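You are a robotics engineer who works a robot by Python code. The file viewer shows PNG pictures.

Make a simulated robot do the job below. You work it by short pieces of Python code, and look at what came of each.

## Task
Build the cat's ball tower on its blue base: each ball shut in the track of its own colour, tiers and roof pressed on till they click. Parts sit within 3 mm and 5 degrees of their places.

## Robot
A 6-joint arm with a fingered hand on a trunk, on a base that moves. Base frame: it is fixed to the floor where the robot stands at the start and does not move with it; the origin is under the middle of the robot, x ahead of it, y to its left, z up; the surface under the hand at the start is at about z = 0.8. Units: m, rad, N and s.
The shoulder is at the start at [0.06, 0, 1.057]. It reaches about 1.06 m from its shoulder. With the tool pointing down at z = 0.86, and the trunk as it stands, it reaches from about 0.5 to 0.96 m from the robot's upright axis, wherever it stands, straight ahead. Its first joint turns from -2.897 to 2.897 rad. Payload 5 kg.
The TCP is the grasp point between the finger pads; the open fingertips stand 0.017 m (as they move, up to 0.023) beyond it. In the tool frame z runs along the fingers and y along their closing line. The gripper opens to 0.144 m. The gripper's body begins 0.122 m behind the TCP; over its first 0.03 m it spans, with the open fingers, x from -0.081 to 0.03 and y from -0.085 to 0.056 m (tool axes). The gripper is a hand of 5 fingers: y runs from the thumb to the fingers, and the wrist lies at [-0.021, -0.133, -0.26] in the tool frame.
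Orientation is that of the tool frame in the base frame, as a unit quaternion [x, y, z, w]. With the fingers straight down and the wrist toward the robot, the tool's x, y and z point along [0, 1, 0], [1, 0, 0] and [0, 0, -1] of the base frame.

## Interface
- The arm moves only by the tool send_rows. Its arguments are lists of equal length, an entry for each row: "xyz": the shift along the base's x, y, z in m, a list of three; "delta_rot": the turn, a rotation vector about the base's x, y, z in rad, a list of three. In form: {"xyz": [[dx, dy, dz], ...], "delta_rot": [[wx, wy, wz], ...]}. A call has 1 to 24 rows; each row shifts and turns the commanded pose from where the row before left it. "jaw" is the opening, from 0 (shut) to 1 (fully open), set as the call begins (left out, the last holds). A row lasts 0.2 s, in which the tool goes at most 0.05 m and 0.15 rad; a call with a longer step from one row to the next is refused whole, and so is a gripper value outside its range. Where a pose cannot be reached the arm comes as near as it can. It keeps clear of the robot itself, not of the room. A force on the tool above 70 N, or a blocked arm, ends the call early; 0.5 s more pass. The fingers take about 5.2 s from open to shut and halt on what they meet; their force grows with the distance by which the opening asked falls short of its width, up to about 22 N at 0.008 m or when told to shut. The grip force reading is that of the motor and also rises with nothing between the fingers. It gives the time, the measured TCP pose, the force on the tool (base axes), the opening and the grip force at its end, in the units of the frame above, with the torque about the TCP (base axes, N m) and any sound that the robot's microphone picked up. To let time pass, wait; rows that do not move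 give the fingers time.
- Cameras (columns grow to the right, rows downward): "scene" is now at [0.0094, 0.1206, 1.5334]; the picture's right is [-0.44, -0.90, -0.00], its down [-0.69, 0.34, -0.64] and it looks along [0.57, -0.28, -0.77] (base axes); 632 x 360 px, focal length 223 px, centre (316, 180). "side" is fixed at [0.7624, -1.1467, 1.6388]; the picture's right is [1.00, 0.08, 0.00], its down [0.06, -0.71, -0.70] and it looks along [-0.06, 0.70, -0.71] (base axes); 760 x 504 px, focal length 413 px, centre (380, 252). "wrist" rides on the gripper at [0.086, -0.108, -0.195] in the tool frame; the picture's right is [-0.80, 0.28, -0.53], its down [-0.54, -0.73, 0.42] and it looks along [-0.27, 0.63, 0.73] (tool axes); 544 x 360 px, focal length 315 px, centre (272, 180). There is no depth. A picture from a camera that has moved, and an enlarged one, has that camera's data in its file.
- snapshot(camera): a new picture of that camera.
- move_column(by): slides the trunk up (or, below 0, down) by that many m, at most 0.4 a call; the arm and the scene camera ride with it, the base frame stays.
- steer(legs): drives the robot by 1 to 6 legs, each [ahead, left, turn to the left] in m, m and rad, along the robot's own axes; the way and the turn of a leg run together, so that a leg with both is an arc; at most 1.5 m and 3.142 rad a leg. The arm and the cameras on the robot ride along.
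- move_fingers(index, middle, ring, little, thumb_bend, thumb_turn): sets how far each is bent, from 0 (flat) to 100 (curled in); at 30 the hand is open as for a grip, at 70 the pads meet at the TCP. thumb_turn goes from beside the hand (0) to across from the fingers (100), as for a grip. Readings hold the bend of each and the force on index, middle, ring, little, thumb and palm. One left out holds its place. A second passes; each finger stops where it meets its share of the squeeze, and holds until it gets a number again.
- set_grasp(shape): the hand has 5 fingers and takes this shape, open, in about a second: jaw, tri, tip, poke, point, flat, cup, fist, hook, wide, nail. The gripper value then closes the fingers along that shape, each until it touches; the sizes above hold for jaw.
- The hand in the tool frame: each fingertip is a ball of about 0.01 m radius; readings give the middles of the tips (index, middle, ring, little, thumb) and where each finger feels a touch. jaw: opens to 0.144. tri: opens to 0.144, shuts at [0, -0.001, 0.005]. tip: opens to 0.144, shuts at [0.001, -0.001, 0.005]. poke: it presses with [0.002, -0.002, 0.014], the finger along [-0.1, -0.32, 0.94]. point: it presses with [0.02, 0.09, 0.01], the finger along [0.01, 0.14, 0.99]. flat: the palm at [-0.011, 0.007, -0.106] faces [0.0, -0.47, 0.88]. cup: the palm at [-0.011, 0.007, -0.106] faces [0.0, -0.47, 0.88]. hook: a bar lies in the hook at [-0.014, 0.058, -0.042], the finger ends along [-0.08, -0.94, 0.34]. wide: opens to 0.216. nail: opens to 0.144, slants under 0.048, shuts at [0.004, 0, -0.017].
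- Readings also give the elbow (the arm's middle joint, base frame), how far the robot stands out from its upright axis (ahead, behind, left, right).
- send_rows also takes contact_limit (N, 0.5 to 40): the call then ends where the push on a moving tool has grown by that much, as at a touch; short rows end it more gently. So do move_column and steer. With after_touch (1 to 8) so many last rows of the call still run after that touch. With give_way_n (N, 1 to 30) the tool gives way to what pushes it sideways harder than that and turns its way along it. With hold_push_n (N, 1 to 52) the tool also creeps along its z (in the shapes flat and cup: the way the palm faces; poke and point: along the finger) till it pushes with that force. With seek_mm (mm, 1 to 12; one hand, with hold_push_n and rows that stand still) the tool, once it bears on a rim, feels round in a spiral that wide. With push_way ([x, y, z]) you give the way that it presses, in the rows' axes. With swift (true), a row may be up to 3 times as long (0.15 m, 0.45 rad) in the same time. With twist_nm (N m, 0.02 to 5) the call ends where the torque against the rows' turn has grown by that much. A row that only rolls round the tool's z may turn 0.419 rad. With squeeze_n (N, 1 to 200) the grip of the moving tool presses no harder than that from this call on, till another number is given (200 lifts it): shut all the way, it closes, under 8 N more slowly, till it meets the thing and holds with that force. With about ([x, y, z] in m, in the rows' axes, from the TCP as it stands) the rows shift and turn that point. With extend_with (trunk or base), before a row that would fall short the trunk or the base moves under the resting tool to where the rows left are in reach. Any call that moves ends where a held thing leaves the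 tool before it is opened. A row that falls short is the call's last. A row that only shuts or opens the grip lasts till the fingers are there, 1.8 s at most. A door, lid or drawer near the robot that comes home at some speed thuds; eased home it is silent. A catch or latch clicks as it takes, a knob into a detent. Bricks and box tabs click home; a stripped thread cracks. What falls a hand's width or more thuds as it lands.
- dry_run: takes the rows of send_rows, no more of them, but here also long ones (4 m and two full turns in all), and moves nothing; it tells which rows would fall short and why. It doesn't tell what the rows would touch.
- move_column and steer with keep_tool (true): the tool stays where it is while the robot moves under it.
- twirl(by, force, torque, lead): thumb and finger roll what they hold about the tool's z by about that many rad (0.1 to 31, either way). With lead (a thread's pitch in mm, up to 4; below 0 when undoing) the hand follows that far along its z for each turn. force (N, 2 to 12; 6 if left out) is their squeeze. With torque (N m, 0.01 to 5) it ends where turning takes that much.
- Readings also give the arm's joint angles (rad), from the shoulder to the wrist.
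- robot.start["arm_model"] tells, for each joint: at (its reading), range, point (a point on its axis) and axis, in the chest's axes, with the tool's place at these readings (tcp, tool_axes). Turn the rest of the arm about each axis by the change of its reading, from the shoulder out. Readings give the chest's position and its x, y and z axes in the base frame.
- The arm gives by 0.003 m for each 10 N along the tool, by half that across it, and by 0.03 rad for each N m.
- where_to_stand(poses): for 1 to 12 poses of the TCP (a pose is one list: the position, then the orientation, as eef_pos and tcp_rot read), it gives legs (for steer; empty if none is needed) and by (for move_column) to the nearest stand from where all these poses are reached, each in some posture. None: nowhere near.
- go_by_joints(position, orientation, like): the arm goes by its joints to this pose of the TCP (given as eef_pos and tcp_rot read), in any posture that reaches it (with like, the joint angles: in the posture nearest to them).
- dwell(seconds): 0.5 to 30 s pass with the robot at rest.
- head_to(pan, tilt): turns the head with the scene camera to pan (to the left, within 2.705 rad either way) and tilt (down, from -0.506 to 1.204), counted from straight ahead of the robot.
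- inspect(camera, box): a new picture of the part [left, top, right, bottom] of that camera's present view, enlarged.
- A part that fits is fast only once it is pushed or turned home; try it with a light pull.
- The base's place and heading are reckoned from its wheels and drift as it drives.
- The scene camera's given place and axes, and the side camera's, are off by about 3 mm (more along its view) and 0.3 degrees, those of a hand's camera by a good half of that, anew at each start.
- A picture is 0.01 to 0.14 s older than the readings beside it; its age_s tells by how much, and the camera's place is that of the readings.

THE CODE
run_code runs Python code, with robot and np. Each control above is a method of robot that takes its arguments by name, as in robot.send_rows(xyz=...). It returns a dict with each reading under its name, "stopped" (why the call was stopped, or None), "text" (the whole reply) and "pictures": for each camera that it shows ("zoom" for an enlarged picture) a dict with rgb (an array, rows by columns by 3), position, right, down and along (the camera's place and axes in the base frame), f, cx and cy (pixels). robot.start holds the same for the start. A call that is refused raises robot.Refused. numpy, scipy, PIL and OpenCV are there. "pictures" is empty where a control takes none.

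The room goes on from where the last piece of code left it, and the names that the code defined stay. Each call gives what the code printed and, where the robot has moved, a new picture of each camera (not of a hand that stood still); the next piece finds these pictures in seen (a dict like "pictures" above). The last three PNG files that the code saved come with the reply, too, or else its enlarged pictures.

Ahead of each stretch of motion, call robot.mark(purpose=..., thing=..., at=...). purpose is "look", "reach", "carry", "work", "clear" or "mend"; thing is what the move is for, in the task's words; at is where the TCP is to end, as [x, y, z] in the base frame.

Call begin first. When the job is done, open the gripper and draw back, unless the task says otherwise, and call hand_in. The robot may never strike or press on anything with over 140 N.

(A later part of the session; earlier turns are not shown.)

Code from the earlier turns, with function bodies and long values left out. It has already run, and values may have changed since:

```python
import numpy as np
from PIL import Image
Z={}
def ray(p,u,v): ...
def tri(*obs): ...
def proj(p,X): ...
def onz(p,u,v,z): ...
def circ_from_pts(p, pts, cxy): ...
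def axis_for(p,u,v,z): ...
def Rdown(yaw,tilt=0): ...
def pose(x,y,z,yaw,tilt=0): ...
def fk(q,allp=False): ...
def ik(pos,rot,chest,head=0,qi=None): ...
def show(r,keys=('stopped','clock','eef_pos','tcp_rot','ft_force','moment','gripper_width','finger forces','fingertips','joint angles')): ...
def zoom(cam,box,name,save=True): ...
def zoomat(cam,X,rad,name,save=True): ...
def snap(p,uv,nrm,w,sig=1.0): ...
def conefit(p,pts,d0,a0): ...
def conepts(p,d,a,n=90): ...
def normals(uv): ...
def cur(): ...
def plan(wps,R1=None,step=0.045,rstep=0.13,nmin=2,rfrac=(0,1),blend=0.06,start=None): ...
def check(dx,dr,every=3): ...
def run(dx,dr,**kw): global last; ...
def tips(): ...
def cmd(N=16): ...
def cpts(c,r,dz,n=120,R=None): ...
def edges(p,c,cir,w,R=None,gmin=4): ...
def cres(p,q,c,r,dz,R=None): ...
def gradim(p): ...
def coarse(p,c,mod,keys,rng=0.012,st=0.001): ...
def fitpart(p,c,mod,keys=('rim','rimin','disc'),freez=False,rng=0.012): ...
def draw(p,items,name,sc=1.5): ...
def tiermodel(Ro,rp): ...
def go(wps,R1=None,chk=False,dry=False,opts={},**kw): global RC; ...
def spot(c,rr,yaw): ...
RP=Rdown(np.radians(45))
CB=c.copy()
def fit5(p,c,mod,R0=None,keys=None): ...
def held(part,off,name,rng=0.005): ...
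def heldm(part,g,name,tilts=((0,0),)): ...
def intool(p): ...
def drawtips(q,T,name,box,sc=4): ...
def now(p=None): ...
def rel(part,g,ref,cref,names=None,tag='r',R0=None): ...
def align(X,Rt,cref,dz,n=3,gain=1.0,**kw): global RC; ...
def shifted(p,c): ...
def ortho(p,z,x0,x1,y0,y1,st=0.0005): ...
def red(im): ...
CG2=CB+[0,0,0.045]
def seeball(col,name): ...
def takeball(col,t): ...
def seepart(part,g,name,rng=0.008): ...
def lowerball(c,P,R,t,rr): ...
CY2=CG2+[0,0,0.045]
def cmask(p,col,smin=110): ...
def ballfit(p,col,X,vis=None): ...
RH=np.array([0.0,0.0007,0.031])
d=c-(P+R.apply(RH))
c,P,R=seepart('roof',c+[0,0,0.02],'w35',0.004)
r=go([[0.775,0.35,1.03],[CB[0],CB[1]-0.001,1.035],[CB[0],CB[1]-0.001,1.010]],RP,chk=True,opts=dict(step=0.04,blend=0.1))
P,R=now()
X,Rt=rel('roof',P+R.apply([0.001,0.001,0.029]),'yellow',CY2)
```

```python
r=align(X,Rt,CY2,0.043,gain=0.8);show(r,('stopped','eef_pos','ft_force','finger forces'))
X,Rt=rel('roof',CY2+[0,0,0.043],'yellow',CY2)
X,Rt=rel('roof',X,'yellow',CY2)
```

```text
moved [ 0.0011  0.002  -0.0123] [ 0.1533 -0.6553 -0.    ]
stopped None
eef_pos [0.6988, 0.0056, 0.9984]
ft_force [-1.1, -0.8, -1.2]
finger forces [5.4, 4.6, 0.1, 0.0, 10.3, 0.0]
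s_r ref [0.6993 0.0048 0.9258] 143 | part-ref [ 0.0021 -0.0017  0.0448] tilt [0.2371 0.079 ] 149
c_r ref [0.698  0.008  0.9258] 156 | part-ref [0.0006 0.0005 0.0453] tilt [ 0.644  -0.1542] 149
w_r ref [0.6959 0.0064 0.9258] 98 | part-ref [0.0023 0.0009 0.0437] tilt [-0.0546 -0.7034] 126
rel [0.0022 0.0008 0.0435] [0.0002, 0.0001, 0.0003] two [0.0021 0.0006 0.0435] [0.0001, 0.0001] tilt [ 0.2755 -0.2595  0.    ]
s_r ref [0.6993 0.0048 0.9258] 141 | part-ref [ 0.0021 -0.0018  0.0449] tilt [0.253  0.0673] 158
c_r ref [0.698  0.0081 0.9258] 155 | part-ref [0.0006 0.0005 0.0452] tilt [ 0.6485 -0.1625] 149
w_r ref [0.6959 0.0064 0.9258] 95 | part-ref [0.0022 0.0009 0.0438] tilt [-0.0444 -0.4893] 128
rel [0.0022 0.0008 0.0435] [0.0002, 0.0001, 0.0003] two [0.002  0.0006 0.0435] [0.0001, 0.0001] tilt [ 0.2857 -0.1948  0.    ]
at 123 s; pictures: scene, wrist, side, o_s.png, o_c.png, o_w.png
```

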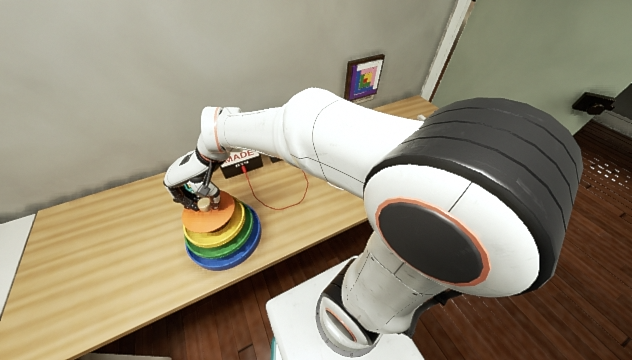

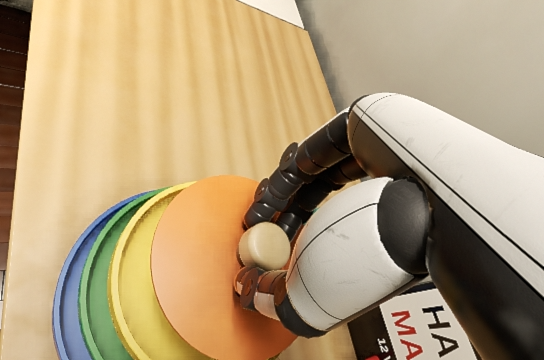

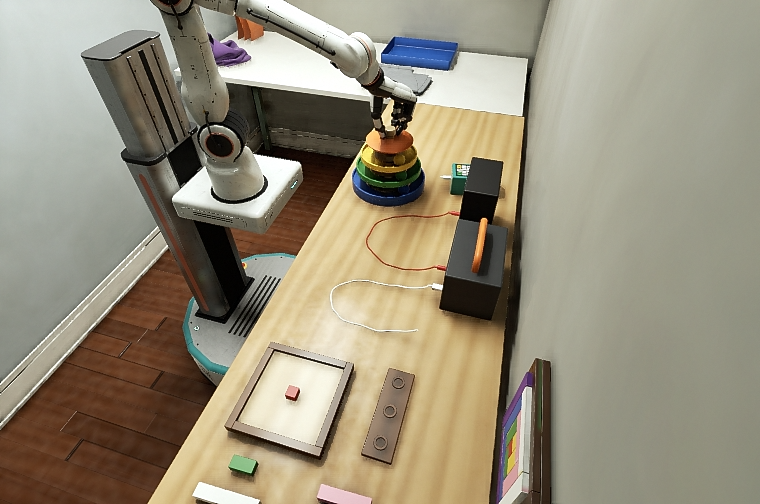

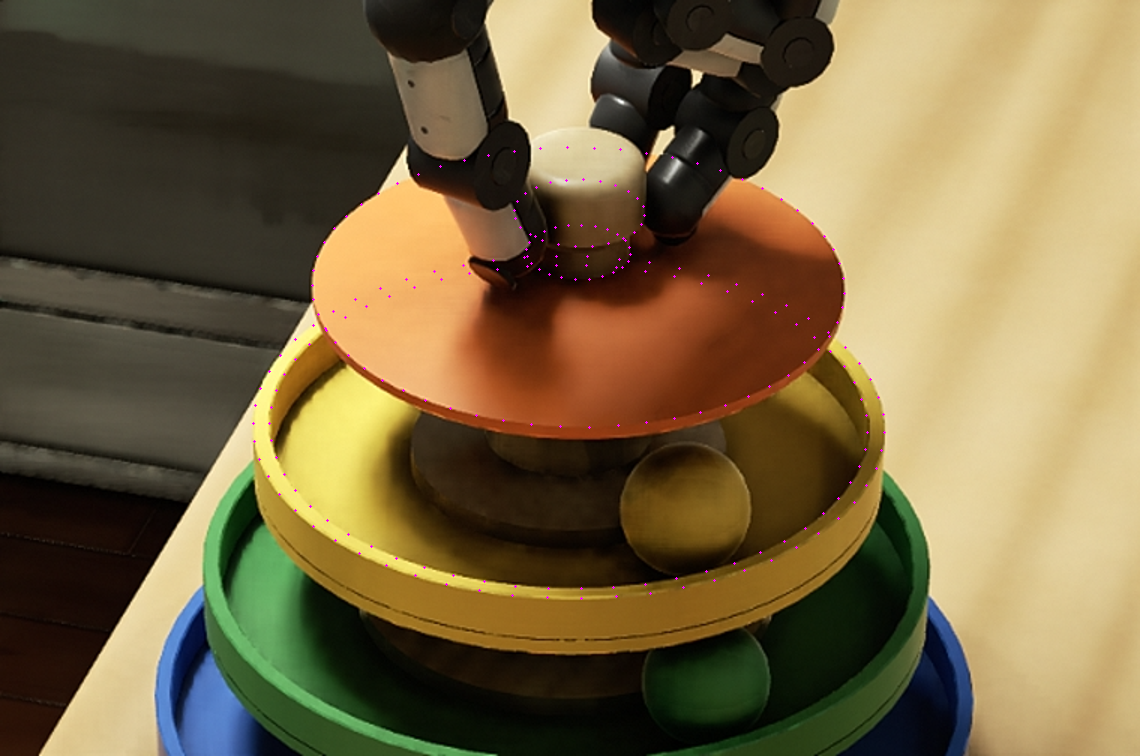

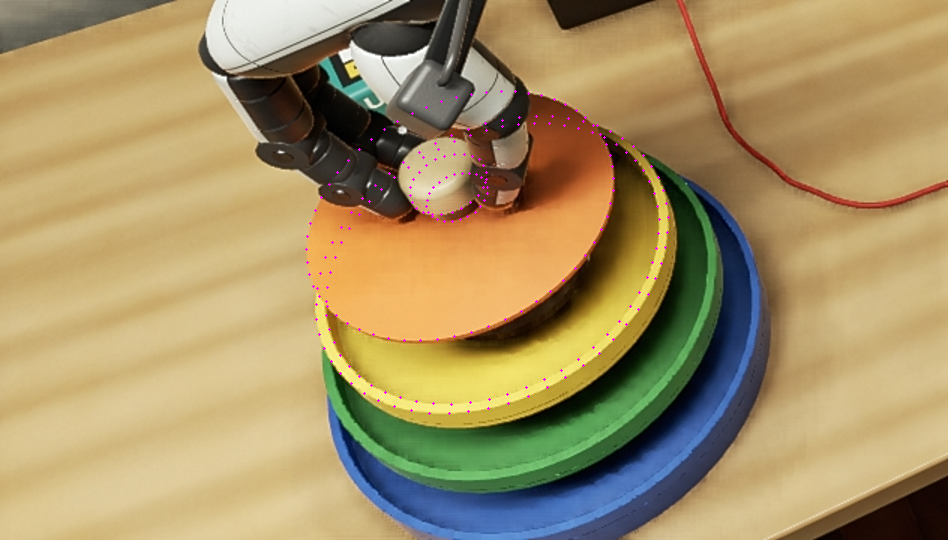

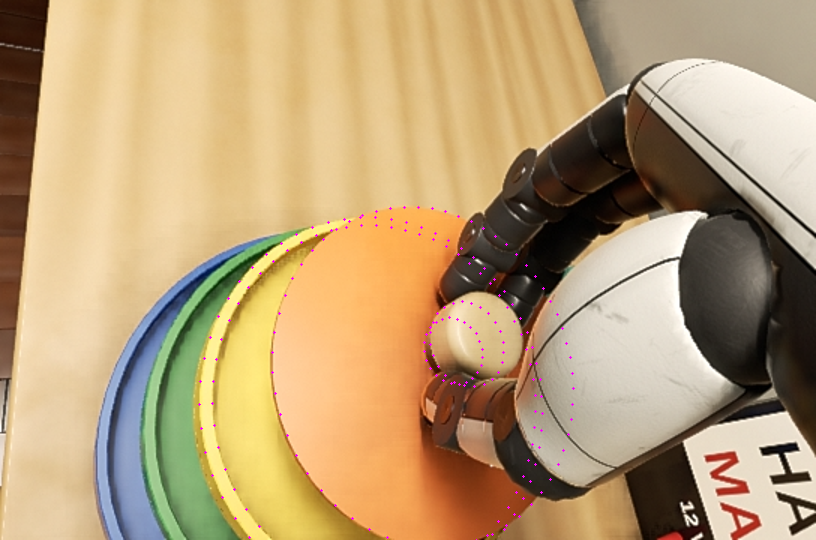

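```python
robot.mark(purpose='work',thing='roof',at=[CB[0],CB[1],0.987])
rows=[[-0.0015,-0.0005,-0.001]]+[[0,0,-0.0015]]*3
r=run(rows,np.zeros((4,3)),contact_limit=4);show(r,('stopped','eef_pos','ft_force','finger forces','heard'))
P,R=now()
X,Rt=rel('roof',np.r_[CB[:2],P[2]-0.029],'yellow',CY2)
if np.linalg.norm((X-CY2)[:2])<0.0013 and not r['stopped']:
    r=run([[0,0,-0.002]]*7,np.zeros((7,3)),contact_limit=11);print(r['text'])
    P,R=now()
    X,Rt=rel('roof',np.r_[CB[:2],P[2]-0.029],'yellow',CY2)
```

```text
stopped None
eef_pos [0.6971, 0.0053, 0.9922]
ft_force [0.0, 0.5, -1.8]
finger forces [5.4, 4.5, 0.1, 0.0, 10.4, 0.0]
heard None
s_r ref [0.6993 0.0049 0.9258] 135 | part-ref [ 0.0004 -0.0028  0.0373] tilt [0.152 0.067] 160
c_r ref [0.6981 0.008  0.9258] 164 | part-ref [-0.0013 -0.0001  0.0378] tilt [ 0.5487 -0.0988] 135
w_r ref [0.696  0.0039 0.9258] 98 | part-ref [0.0008 0.0003 0.0355] tilt [ 0.0185 -0.6341] 129
rel [0.0004 0.0001 0.0356] [0.0003, 0.0001, 0.0003] two [ 0.0003 -0.      0.0356] [0.0001, 0.0001] tilt [ 0.2397 -0.222   0.    ]
clock: 126.0
eef_pos: [0.6969, 0.0044, 0.9876]
tcp_rot: [0.387, 0.922, 0.003, 0.005]
ft_force: [-0.1, -0.2, 0.7]
moment: [-0.02, -0.02, 0.01]
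gripper_width: 0.0283
finger_force: 10.6
shape: tri
bend: [64.0, 64.0, 100.0, 100.0, 60.0, 100.0]
finger forces: [5.6, 4.9, 0.0, 0.0, 10.5, 0.0]
fingertips: [[0.0129, 0.0213, 0.0062], [-0.0123, 0.0223, 0.0058], [-0.0367, -0.0075, -0.0931], [-0.0512, -0.0061, -0.1001], [-0.0006, -0.0267, 0.0045]]
touch: [[0.0084, 0.0152, 0.0055], [-0.0095, 0.0151, 0.0058], -, -, [-0.0008, -0.0192, 0.0046]]
joint angles: [-0.337, -0.14, 0.0, 2.222, 0.492, 0.716, -1.304]
elbow: [0.2409, -0.1537, 1.4134]
joints allow a turn about the tool's z of: [0.175, -1.571]
trunk travel left (down, up): [-0.467, 0.123]
robot x, y, heading: [0.1896, -0.1386, -0.198]
stands out: [0.556, 0.319, 0.319, 0.319]
chest position: [0.1918, -0.1407, 1.0576]
chest axes: [[0.9794, -0.2021, -0.0004], [0.2021, 0.9794, -0.0008], [0.0005, 0.0007, 1.0]]
head pan, tilt: [-0.459, 0.878]
heard: snap
stopped in row 7: the force on the tool changed by as much as was asked; the commanded pose now lies on the row's line, as far along as the tool got
s_r ref [0.6992 0.0049 0.9258] 137 | part-ref [ 0.0003 -0.0028  0.0332] tilt [-0.0512  0.0968] 163
c_r ref [0.6981 0.008  0.9258] 161 | part-ref [-0.0016 -0.0004  0.0339] tilt [ 0.2793 -0.3387] 135
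w_r ref [0.6961 0.0046 0.9258] 103 | part-ref [0.0002 0.0001 0.0314] tilt [-0.1067  0.1483] 130
rel [ 0.0002 -0.0001  0.0316] [0.0001, 0.0002, 0.0002] two [ 0.0002 -0.0003  0.0317] [0.0001, 0.0001] tilt [ 0.0405 -0.0312  0.    ]
at 126 s; pictures: scene, wrist, side, o_s.png, o_c.png, o_w.png
```

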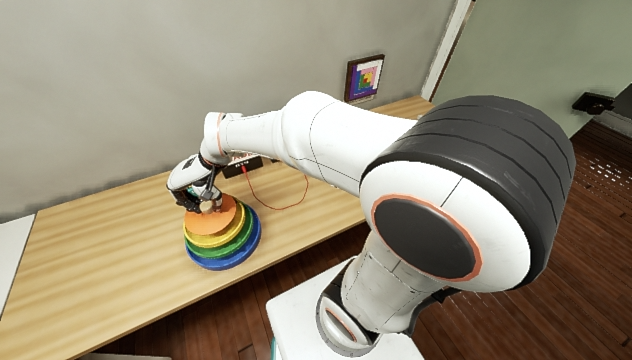

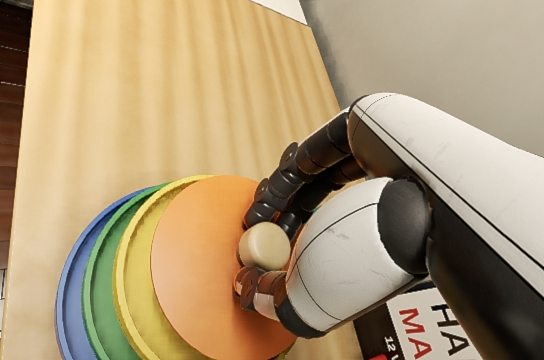

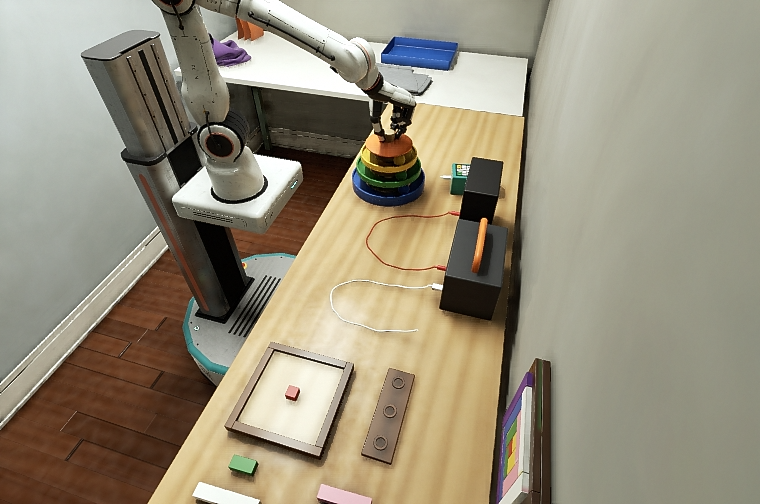

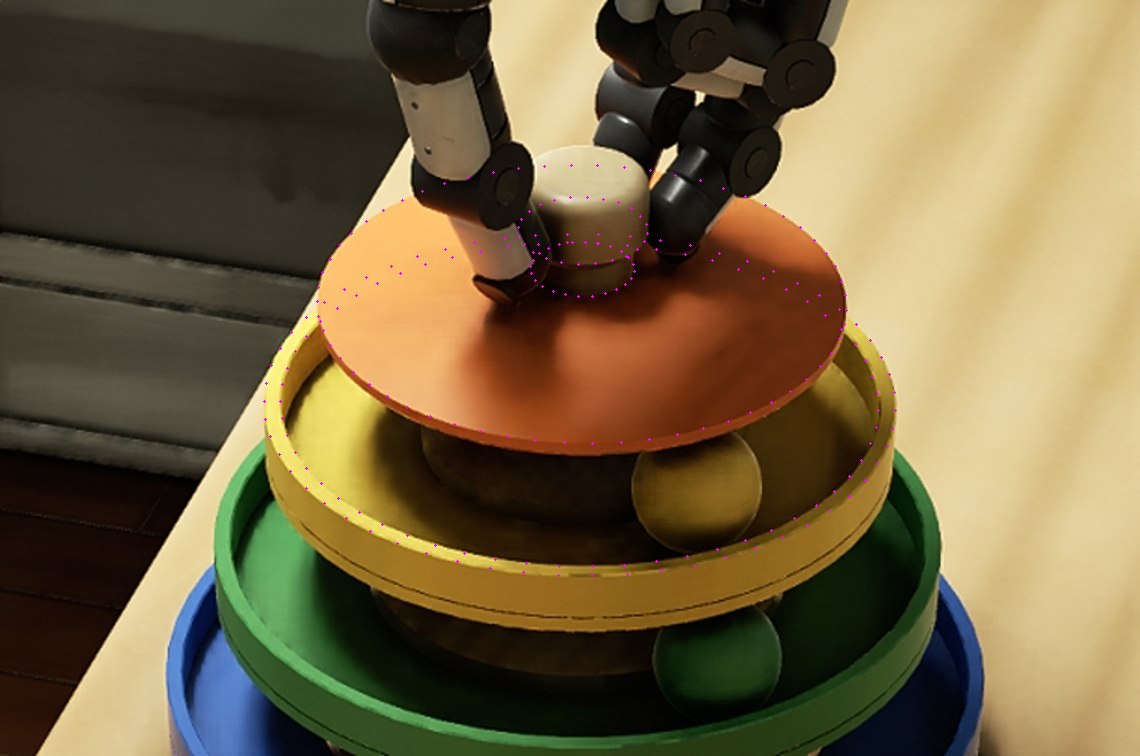

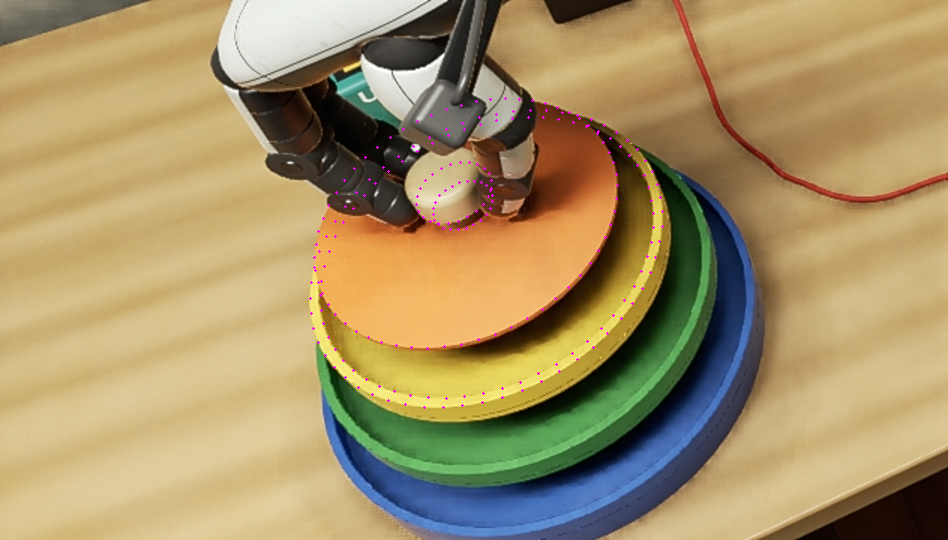

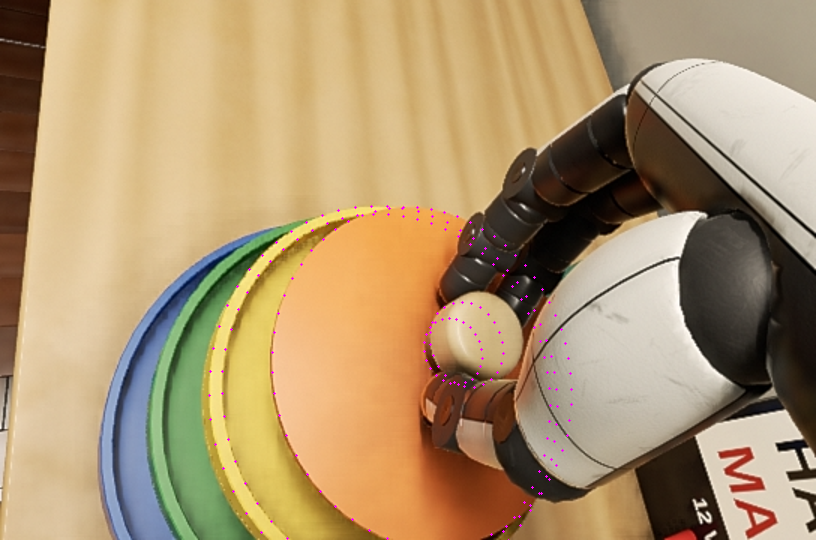

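```python
r=run([[0,0,0.0013]]*2+[[0,0,0]]*3,np.zeros((5,3)));show(r,('stopped','eef_pos','ft_force','mean force','finger forces','heard'))
X,Rt=rel('roof',X,'yellow',CY2)
assert r['mean force'][2]<-3.0 and abs((X-CY2)[2]-0.0316)<0.0007
robot.mark(purpose='clear',thing='roof',at=[0.69,-0.14,1.12])
r=run([[0,0,0],[0,0,0],[0,0,0.003]],np.zeros((3,3)),jaw=0.36);show(r,('stopped','eef_pos','ft_force','gripper_width','finger forces'))
assert max(r['finger forces'])<1
r=go([[CB[0],CB[1],1.10],[0.69,-0.14,1.12]],Rdown(np.radians(27)),chk=True,jaw=0.8,opts=dict(step=0.035,blend=0.06));show(r)
zoomat('side',CB+[0,0,0.07],0.19,'f_s',False);zoomat('scene',CB+[0,0,0.07],0.19,'f_c',False)
for part,g in(('green',CG2),('yellow',CY2),('roof',CY2+[0,0,0.0316])): rel(part,g,'blue',CB,['f_s','f_c'])
zoom('wrist',[0,0,544,360],'f_w');Image.fromarray(Z['f_s']['rgb']).save('f_s.png');Image.fromarray(Z['f_c']['rgb']).save('f_c.png')
```

```text
stopped None
eef_pos [0.6968, 0.0045, 0.9879]
ft_force [0.0, 0.2, -2.9]
mean force [-0.03, 0.68, -2.88]
finger forces [5.4, 4.7, 0.0, 0.2, 9.5, 0.0]
heard None
s_r ref [0.6992 0.0049 0.9258] 137 | part-ref [ 0.0003 -0.0027  0.0331] tilt [-0.0248  0.1014] 162
c_r ref [0.698  0.008  0.9258] 157 | part-ref [-0.0015 -0.0004  0.034 ] tilt [ 0.1465 -0.4453] 139
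w_r ref [0.6962 0.0046 0.9258] 103 | part-ref [0.0002 0.0001 0.0313] tilt [-0.0195  0.2965] 127
rel [ 0.0002 -0.0001  0.0316] [0.0001, 0.0002, 0.0002] two [ 0.0002 -0.0003  0.0317] [0.0001, 0.0001] tilt [ 0.0341 -0.0158  0.    ]
Traceback (most recent call last):
  File "code60", line 4, in <module>
    assert r['mean force'][2]<-3.0 and abs((X-CY2)[2]-0.0316)<0.0007
           ^^^^^^^^^^^^^^^^^^^^^^^^^^^^^^^^^^^^^^^^^^^^^^^^^^^^^^^^^
AssertionError
at 127 s; pictures: scene, wrist, side, o_s.png, o_c.png, o_w.png
```

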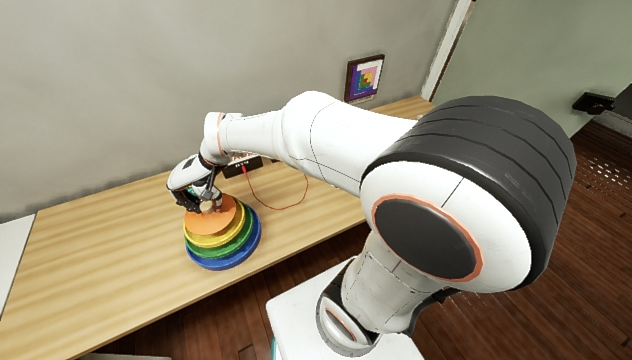

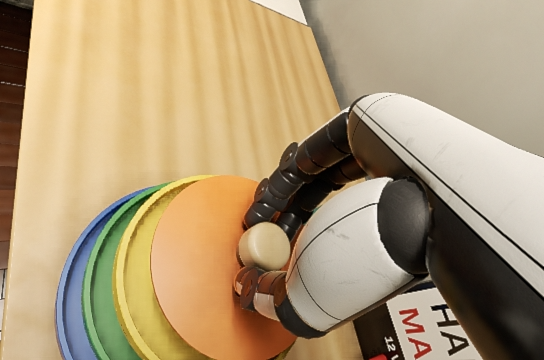

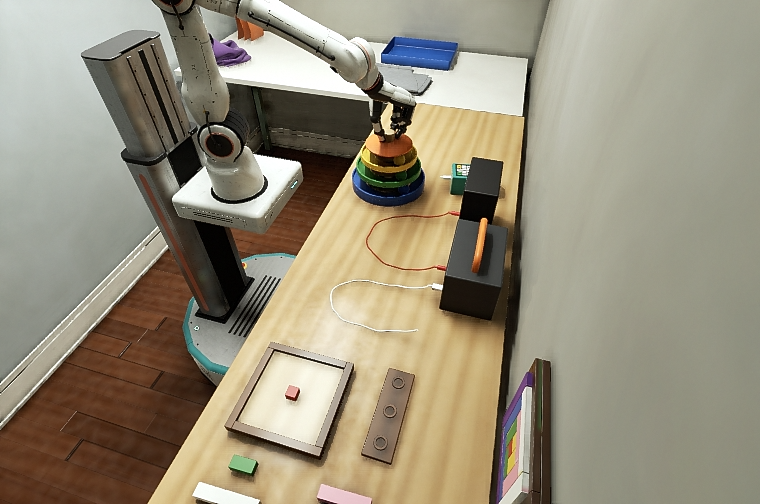

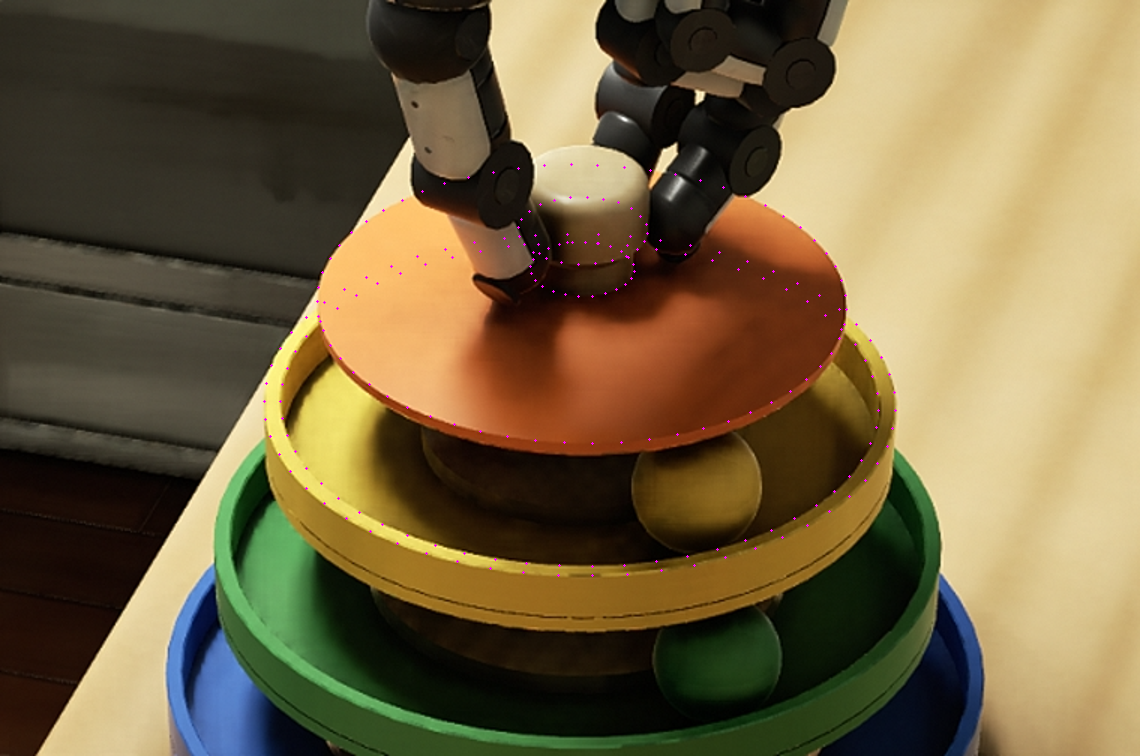

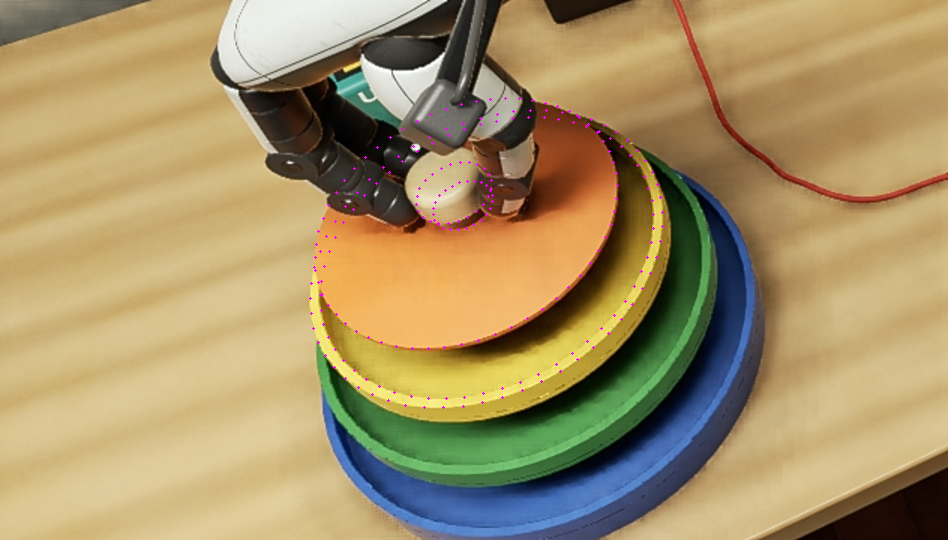

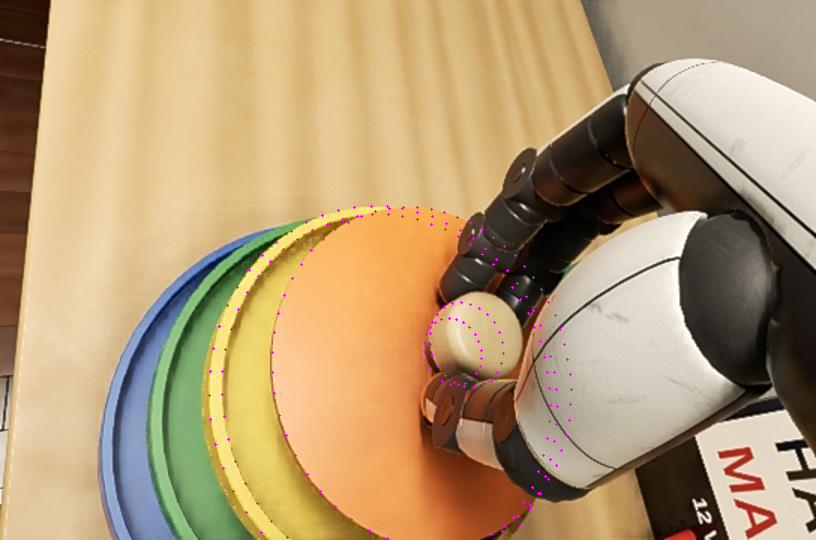

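```python
r=run([[0,0,0.0013]]+[[0,0,0]]*2,np.zeros((3,3)));show(r,('stopped','eef_pos','ft_force','mean force','finger forces','heard'))
X,Rt=rel('roof',X,'yellow',CY2)
assert r['mean force'][2]<-3.3 and abs((X-CY2)[2]-0.0316)<0.0007
robot.mark(purpose='clear',thing='roof',at=[0.69,-0.14,1.12])
r=run([[0,0,0],[0,0,0],[0,0,0.003]],np.zeros((3,3)),jaw=0.36);show(r,('stopped','eef_pos','ft_force','gripper_width','finger forces','heard'))
assert max(r['finger forces'])<1
r=go([[CB[0],CB[1],1.10],[0.69,-0.14,1.12]],Rdown(np.radians(27)),chk=True,jaw=0.8,opts=dict(step=0.035,blend=0.06));show(r)
zoomat('side',CB+[0,0,0.07],0.19,'s_f',False);zoomat('scene',CB+[0,0,0.07],0.19,'c_f',False)
for part,g in(('green',CG2),('yellow',CY2),('roof',CY2+[0,0,0.0316])): rel(part,g,'blue',CB,['s_f','c_f'])
zoom('wrist',[0,0,544,360],'f_w');Image.fromarray(Z['s_f']['rgb']).save('f_s.png');Image.fromarray(Z['c_f']['rgb']).save('f_c.png')
```

```text
stopped None
eef_pos [0.696, 0.0056, 0.9873]
ft_force [-0.3, 0.2, -6.2]
mean force [-0.23, 0.27, -5.6]
finger forces [4.9, 4.2, 0.1, 0.1, 8.8, 0.1]
heard None
s_r ref [0.6992 0.0049 0.9258] 136 | part-ref [ 0.0003 -0.0026  0.0331] tilt [-0.0018  0.0912] 159
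c_r ref [0.6981 0.008  0.9258] 158 | part-ref [-0.0016 -0.0004  0.0341] tilt [ 0.2305 -0.6313] 142
w_r ref [0.6964 0.0051 0.9258] 101 | part-ref [0.0002 0.0001 0.0313] tilt [-0.2009 -0.0269] 125
rel [ 0.0002 -0.0001  0.0316] [0.0001, 0.0003, 0.0003] two [ 0.0002 -0.0003  0.0317] [0.0001, 0.0001] tilt [ 0.0093 -0.189   0.    ]
stopped None
eef_pos [0.6973, 0.0054, 0.991]
ft_force [0.1, -0.3, 0.0]
gripper_width 0.052
finger forces [0.1, 0.0, 0.0, 0.1, 0.0, 0.0]
heard None
0 [0.6973 0.0053 0.9992] [-0.34 -0.15  2.21  0.45  0.74 -1.26] 0.0
3 [ 0.6966 -0.0033  1.076 ] [-0.34 -0.25  2.1   0.22  0.88 -1.  ] 0.0
6 [ 0.6927 -0.0843  1.1112] [-0.15 -0.31  2.07  0.18  1.03 -1.07] 0.0
9 [ 0.6901 -0.1392  1.1188] [-0.01 -0.32  2.05  0.18  1.09 -1.15] 0.0
rows 10
stopped None
clock 133.4
eef_pos [0.6909, -0.1413, 1.1206]
tcp_rot [0.525, 0.851, 0.0, -0.001]
ft_force [0.1, 0.3, -1.3]
moment [-0.03, 0.01, 0.0]
gripper_width 0.1153
finger forces [0.0, 0.0, 0.1, 0.0, 0.0, 0.0]
fingertips [[0.0123, 0.0669, 0.0064], [-0.012, 0.0675, 0.0059], [-0.0355, -0.0099, -0.0789], [-0.0521, -0.0115, -0.0879], [0.0003, -0.0688, 0.0037]]
joint angles [-0.007, -0.325, 0.0, 2.049, 0.18, 1.1, -1.15]
s_f ref [0.6993 0.0042 0.8358] 154 | part-ref [ 0.0002 -0.0028  0.0468] tilt [-0.2666  0.1149] 219
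c_f ref [0.6978 0.0082 0.8358] 159 | part-ref [-0.0002 -0.0001  0.0485] tilt [ 0.0574 -1.8295] 169
rel [ 0.0008 -0.0004  0.0458] [0.0009, 0.0009] two [ 0.0008 -0.0004  0.0458] [0.0009, 0.0009] tilt [-0.1046 -0.8573  0.    ]
s_f ref [0.6993 0.0042 0.8358] 154 | part-ref [ 0.0001 -0.0008  0.0908] tilt [0.0298 0.0804] 184
c_f ref [0.6978 0.0082 0.8358] 159 | part-ref [-0.0002 -0.0002  0.0911] tilt [-0.0905 -0.3547] 186
rel [ 0.0002 -0.0003  0.0905] [0.0001, 0.0001] two [ 0.0002 -0.0003  0.0905] [0.0001, 0.0001] tilt [-0.0303 -0.1371  0.    ]
s_f ref [0.6993 0.0042 0.8358] 154 | part-ref [ 0.0003 -0.0026  0.1235] tilt [-0.0462  0.1126] 190
c_f ref [0.6978 0.0082 0.8358] 159 | part-ref [-0.0012 -0.0005  0.1239] tilt [ 0.1406 -0.2356] 190
rel [ 0.0003 -0.0004  0.1221] [0.0, 0.0] two [ 0.0003 -0.0004  0.1221] [0.0, 0.0] tilt [ 0.0472 -0.0615  0.    ]
at 133 s; pictures: scene, wrist, side, f_w.png, f_s.png, f_c.png
```

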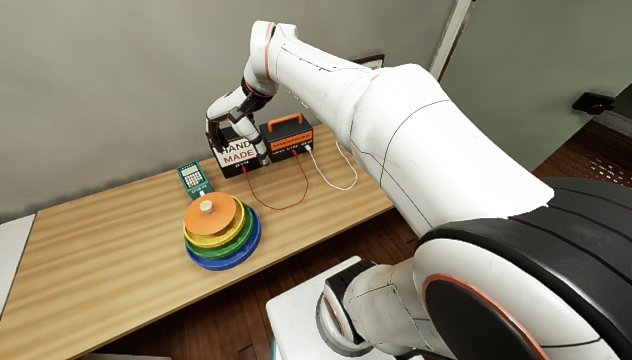

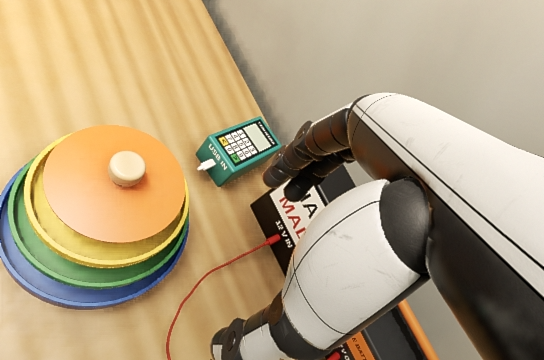

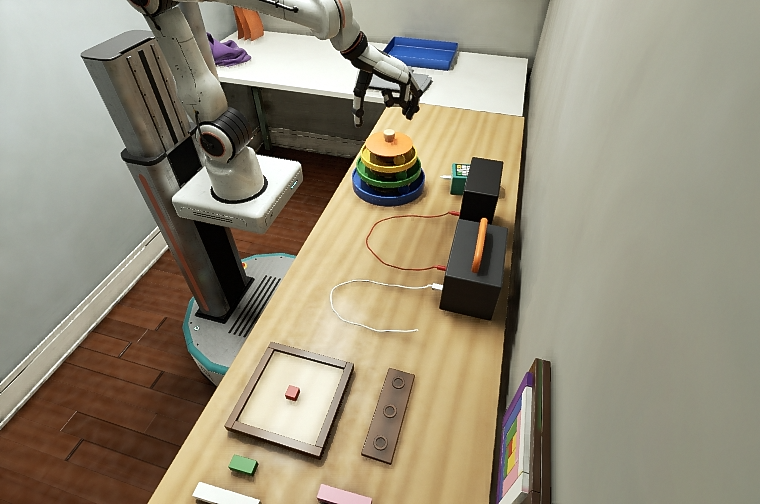

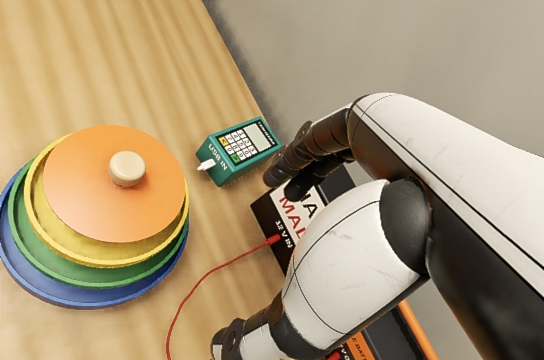

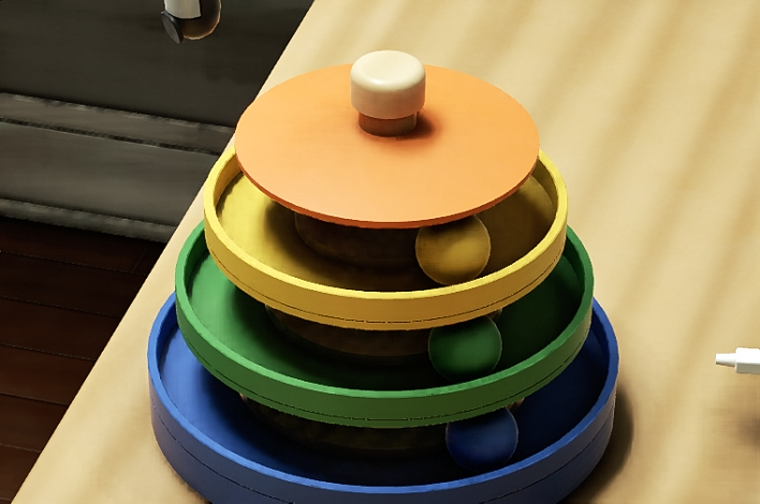

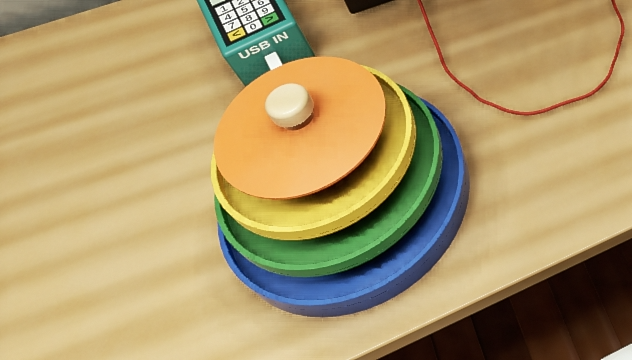

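Request:
hand_in()

```text
Handed in.
```

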